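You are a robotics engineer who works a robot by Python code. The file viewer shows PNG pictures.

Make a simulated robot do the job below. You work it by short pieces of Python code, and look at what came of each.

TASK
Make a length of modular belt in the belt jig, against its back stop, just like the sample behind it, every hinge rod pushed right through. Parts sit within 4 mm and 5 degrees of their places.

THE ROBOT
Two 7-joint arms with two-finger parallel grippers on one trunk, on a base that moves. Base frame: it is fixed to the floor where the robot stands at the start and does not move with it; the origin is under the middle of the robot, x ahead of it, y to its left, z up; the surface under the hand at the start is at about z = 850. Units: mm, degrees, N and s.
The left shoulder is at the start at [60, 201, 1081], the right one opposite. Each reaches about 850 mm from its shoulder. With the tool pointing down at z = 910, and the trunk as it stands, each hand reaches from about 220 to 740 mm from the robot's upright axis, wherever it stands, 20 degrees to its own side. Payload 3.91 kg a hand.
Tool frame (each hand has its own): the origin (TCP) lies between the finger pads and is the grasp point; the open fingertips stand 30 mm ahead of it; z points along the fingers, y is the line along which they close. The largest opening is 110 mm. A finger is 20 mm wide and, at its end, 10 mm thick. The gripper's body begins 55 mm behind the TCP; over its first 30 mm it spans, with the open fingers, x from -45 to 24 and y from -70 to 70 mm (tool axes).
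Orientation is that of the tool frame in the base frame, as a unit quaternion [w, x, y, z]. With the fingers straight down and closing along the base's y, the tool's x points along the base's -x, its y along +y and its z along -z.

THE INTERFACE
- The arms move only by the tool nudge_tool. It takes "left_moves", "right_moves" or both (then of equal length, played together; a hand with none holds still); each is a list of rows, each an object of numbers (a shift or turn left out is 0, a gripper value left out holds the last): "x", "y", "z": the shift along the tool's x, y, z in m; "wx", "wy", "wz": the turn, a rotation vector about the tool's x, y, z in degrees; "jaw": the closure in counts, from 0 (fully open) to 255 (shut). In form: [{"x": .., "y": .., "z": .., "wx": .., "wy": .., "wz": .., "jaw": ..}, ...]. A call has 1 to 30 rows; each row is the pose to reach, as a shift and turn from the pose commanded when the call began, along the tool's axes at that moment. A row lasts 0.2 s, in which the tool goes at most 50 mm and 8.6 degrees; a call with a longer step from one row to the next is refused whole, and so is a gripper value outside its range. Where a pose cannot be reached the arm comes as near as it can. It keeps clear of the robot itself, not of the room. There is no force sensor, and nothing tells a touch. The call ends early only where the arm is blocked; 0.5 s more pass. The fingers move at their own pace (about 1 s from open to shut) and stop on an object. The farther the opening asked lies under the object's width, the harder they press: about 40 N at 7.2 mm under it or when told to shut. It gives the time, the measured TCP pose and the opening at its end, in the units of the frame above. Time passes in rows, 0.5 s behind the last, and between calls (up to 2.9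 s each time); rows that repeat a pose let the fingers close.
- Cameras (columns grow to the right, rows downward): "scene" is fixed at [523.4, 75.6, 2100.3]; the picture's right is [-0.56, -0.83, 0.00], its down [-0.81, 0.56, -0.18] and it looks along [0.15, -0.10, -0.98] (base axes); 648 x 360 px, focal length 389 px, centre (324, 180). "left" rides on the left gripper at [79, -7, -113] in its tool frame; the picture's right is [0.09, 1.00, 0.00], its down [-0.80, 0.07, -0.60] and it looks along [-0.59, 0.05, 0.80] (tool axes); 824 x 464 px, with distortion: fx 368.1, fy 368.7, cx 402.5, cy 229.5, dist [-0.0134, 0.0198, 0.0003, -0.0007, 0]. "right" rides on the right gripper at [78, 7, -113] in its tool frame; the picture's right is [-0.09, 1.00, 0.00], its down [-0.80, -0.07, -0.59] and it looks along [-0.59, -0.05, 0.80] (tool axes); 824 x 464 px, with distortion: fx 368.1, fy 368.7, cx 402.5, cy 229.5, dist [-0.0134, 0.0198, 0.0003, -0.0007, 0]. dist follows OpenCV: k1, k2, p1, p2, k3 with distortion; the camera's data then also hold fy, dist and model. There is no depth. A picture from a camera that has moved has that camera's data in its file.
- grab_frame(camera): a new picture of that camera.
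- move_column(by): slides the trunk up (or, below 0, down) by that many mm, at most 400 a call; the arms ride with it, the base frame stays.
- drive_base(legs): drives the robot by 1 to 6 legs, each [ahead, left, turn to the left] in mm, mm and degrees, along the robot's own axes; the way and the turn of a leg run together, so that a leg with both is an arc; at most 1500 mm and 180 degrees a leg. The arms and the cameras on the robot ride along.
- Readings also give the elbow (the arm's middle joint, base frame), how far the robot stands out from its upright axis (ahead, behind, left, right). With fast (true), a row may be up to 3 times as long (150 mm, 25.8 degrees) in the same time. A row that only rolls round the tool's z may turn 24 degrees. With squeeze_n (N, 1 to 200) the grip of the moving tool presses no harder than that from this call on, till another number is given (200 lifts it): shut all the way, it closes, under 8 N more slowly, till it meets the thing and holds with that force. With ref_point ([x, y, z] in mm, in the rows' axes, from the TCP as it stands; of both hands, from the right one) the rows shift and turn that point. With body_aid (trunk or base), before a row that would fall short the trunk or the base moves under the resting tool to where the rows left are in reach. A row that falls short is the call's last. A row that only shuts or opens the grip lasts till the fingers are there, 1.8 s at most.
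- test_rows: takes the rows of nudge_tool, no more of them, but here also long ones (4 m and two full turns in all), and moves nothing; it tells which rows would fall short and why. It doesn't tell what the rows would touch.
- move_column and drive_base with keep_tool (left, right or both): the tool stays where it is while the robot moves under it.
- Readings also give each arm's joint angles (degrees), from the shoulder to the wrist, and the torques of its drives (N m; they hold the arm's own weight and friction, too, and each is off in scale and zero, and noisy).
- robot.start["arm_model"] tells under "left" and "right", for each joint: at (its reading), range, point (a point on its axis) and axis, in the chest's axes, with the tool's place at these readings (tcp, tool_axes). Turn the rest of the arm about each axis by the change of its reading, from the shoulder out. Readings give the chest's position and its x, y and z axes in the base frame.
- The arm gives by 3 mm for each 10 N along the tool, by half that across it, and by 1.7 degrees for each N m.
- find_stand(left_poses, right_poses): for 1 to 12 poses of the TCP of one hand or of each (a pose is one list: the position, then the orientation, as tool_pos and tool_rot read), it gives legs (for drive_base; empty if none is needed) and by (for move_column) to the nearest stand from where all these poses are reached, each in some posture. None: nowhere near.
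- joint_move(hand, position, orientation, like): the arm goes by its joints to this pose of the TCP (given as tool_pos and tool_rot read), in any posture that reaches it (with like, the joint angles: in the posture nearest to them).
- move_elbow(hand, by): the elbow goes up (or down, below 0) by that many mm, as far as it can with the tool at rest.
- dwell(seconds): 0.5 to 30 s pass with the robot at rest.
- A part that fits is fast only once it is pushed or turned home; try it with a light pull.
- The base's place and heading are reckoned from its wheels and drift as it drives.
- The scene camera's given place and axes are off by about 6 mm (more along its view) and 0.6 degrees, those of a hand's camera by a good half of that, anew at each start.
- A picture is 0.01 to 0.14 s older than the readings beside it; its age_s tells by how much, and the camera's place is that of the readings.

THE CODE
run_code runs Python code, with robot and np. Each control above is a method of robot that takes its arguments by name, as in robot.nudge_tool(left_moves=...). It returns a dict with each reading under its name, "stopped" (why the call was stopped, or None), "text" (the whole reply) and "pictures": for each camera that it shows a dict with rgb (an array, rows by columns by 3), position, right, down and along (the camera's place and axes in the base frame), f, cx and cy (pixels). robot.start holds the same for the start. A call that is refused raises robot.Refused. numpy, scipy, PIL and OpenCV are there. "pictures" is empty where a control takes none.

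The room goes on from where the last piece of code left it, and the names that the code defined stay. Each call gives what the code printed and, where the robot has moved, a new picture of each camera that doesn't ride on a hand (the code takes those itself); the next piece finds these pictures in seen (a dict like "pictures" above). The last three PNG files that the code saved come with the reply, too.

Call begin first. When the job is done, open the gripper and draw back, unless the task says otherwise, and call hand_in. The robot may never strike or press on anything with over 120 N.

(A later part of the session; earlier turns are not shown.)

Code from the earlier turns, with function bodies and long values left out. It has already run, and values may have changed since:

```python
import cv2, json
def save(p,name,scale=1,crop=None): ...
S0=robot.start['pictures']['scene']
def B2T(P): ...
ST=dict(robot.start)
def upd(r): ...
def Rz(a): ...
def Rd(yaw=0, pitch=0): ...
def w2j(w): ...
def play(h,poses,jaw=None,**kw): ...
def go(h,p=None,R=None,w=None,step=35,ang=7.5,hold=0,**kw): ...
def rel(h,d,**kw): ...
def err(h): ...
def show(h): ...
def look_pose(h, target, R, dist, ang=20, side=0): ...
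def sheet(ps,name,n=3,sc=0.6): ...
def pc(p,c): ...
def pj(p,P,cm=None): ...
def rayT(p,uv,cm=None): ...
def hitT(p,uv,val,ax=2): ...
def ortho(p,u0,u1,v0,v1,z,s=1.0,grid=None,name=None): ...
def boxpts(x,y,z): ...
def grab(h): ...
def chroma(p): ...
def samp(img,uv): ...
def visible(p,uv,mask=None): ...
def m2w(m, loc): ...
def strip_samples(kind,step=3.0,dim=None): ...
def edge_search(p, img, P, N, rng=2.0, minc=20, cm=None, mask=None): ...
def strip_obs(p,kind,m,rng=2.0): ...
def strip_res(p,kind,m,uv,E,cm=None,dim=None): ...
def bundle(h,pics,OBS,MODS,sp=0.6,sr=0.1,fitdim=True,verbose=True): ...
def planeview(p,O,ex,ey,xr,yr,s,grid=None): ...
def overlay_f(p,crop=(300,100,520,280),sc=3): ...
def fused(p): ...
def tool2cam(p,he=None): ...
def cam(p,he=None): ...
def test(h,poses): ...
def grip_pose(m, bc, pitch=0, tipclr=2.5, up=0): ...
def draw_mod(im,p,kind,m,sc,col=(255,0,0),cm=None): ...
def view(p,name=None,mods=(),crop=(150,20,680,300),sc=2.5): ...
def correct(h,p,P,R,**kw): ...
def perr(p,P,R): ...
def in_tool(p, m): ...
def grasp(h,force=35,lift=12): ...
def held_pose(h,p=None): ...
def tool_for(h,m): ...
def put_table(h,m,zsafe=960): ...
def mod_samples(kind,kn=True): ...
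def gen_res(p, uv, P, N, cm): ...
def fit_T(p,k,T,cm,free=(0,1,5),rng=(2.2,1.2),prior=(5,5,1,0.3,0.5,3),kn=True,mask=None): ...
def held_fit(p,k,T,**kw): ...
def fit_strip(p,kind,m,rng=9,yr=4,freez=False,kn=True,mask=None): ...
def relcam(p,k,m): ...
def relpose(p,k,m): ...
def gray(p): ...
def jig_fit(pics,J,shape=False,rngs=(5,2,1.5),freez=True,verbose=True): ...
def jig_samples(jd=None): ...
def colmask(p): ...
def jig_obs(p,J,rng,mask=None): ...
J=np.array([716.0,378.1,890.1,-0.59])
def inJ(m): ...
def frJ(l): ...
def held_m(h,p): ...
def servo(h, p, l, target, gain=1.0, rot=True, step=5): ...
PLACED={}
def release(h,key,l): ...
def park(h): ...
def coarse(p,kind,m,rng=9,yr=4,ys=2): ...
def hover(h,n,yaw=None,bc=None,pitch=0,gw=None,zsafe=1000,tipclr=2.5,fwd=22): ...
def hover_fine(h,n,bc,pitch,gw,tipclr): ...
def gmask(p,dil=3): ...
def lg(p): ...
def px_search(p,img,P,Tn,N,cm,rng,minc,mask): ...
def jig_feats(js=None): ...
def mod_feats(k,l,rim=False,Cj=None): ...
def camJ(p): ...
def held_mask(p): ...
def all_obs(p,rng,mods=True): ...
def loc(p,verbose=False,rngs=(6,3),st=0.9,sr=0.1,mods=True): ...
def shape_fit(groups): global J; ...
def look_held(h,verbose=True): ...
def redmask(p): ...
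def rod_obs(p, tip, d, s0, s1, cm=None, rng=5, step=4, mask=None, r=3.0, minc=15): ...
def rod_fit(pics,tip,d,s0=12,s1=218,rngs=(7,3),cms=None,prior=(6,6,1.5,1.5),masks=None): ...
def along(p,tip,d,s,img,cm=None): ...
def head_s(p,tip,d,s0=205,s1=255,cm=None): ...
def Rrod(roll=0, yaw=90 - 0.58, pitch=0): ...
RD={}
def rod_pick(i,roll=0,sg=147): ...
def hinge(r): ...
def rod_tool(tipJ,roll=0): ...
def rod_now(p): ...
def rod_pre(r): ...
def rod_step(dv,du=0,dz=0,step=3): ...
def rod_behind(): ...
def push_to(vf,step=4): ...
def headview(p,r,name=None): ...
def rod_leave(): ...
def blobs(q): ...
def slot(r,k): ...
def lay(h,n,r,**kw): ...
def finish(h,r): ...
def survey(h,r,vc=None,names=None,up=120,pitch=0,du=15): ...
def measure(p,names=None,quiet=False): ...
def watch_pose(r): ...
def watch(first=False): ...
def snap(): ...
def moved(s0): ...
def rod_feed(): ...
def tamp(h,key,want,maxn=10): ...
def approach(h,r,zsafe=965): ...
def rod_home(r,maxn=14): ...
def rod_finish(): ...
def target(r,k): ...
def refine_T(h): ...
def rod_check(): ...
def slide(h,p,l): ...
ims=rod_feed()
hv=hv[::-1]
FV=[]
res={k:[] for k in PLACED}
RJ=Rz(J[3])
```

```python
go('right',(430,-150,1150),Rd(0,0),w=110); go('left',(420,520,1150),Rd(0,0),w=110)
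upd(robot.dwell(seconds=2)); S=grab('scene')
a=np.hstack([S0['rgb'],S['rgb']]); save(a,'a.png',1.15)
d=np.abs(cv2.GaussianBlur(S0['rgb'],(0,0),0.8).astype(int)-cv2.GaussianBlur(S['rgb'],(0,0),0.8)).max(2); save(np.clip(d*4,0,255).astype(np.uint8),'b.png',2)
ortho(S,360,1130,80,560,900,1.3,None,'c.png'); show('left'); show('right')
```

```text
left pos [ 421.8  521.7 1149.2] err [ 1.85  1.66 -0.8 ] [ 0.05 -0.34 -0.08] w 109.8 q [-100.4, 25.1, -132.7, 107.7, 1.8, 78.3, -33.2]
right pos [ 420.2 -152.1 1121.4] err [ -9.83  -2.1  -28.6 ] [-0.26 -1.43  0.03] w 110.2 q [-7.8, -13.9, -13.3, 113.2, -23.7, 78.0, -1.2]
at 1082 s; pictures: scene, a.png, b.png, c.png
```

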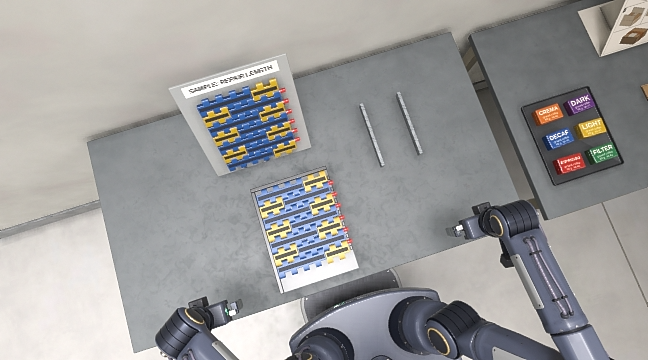

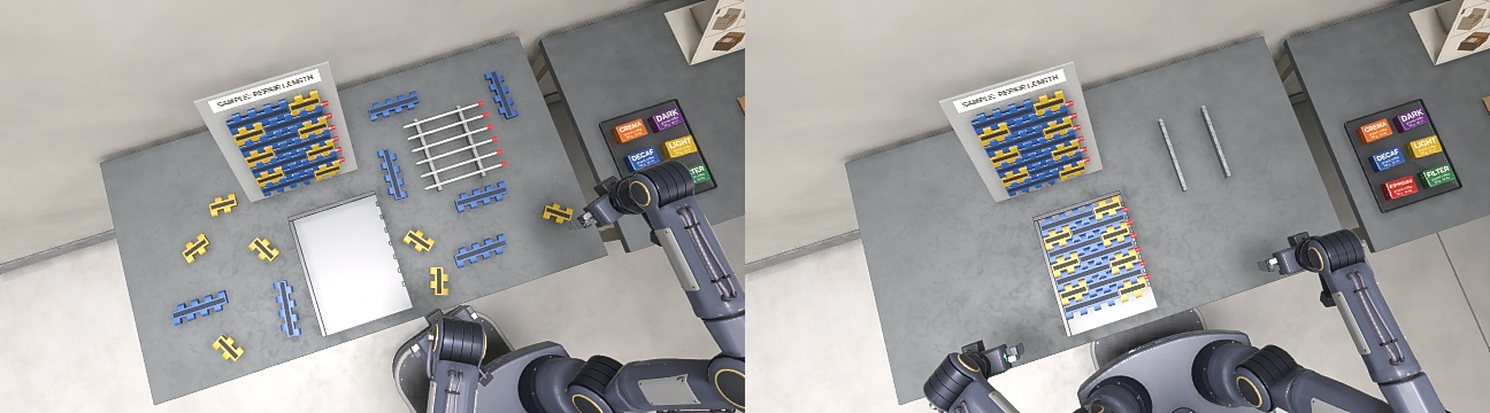

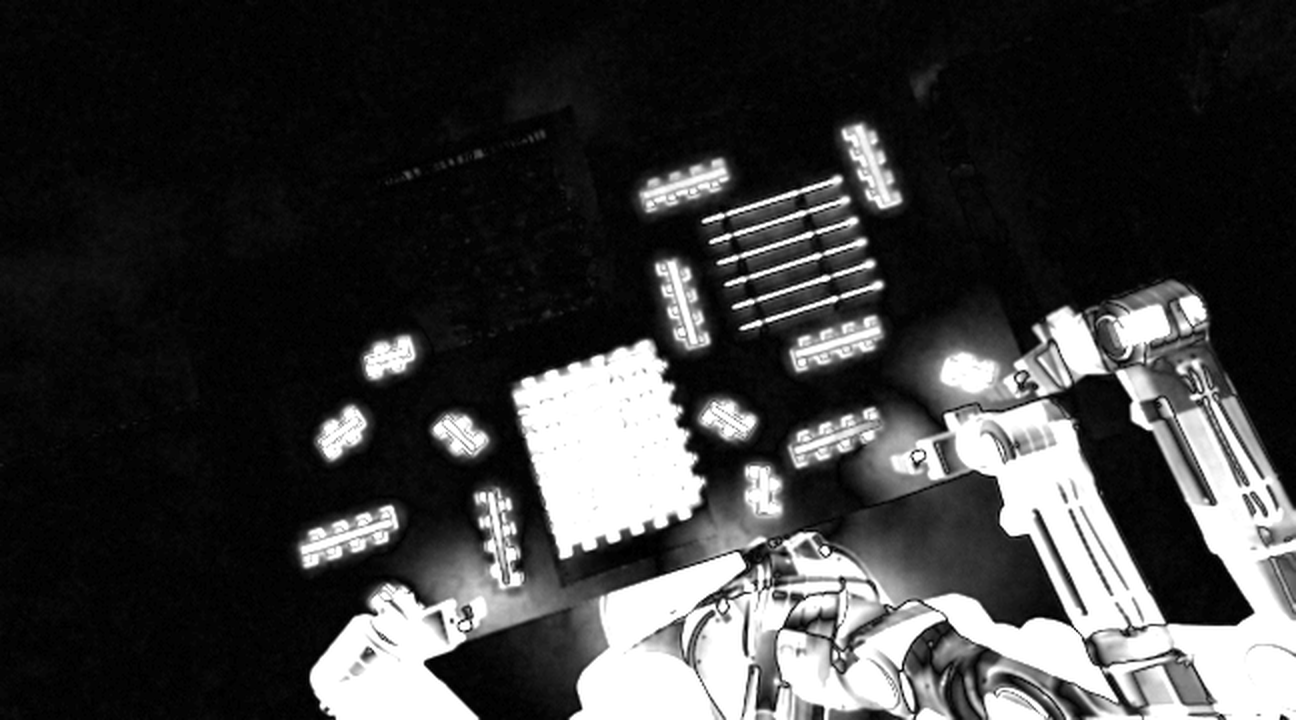

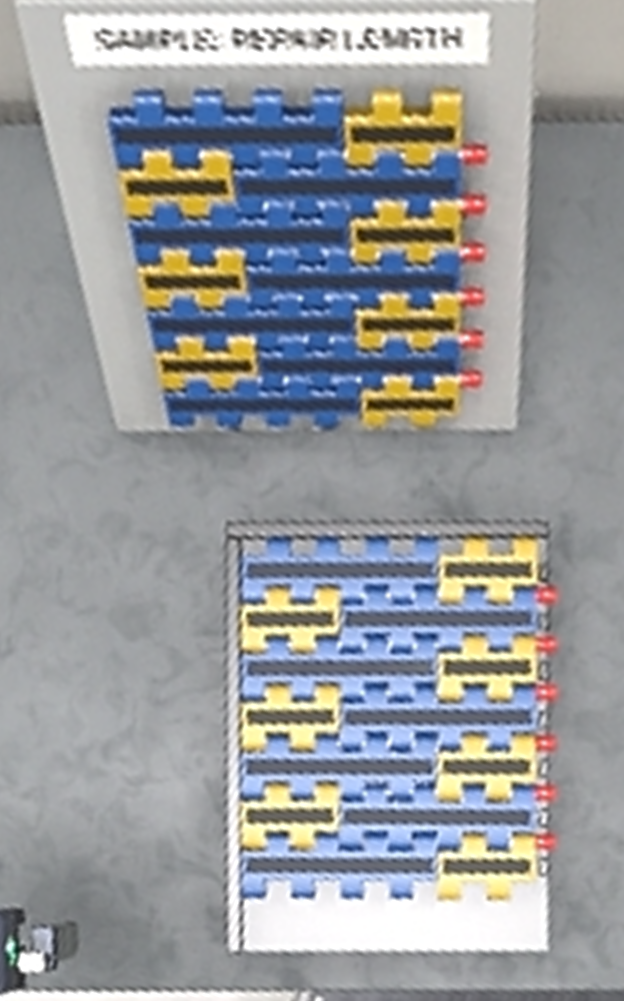

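```python
r=upd(robot.dwell(seconds=1)); print(r['text']); print(B2T(ST['left_elbow']),B2T(ST['right_elbow']),B2T(ST['chest position']))
```

```text
time: 1083.3
left_tool_pos: [553.3, 379.4, 1149.2]
left_tool_rot: [0.003, 0.145, 0.989, 0.0]
left_gripper_width: 109.8
left_joint angles: [-100.4, 25.1, -132.7, 107.7, 1.8, 78.3, -33.2]
left_joint torques: [-1.74, 2.23, -0.41, -7.09, -0.13, -0.05, -0.05]
left_elbow: [260.4, 289.8, 1412.2]
right_tool_pos: [359.2, -265.8, 1121.4]
right_tool_rot: [0.012, 0.144, 0.989, -0.004]
right_gripper_width: 110.2
right_joint angles: [-7.8, -13.9, -13.3, 113.2, -23.7, 78.0, -1.2]
right_joint torques: [-1.52, -1.51, 2.39, -5.04, -0.09, -0.07, -0.07]
right_elbow: [62.9, -167.4, 1381.9]
trunk travel left (down, up): [-524.0, 66.0]
robot x, y, heading: [173.8, 137.0, -16.8]
stands out: [342.0, 287.0, 412.0, 401.0]
chest position: [177.6, 135.5, 1079.6]
chest axes: [[0.9572, -0.2895, -0.0006], [0.2895, 0.9572, 0.0003], [0.0005, -0.0004, 1.0]]
[ 166.75470952  352.11513295 1412.2       ] [ 108.10272264 -142.45340066 1381.9       ] [ 131.48731544  180.59096289 1079.6       ]
at 1083 s; pictures: scene
```

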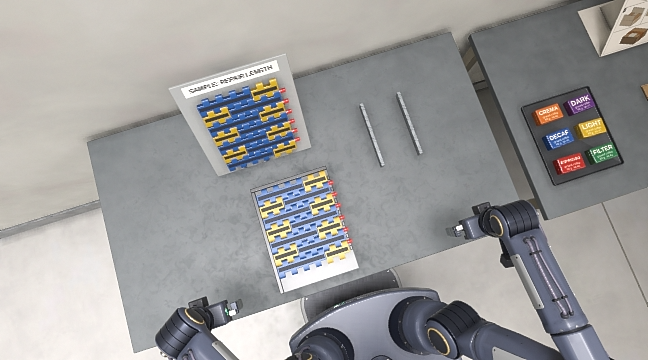

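Request:
hand_in()

```text
Handed in.
```

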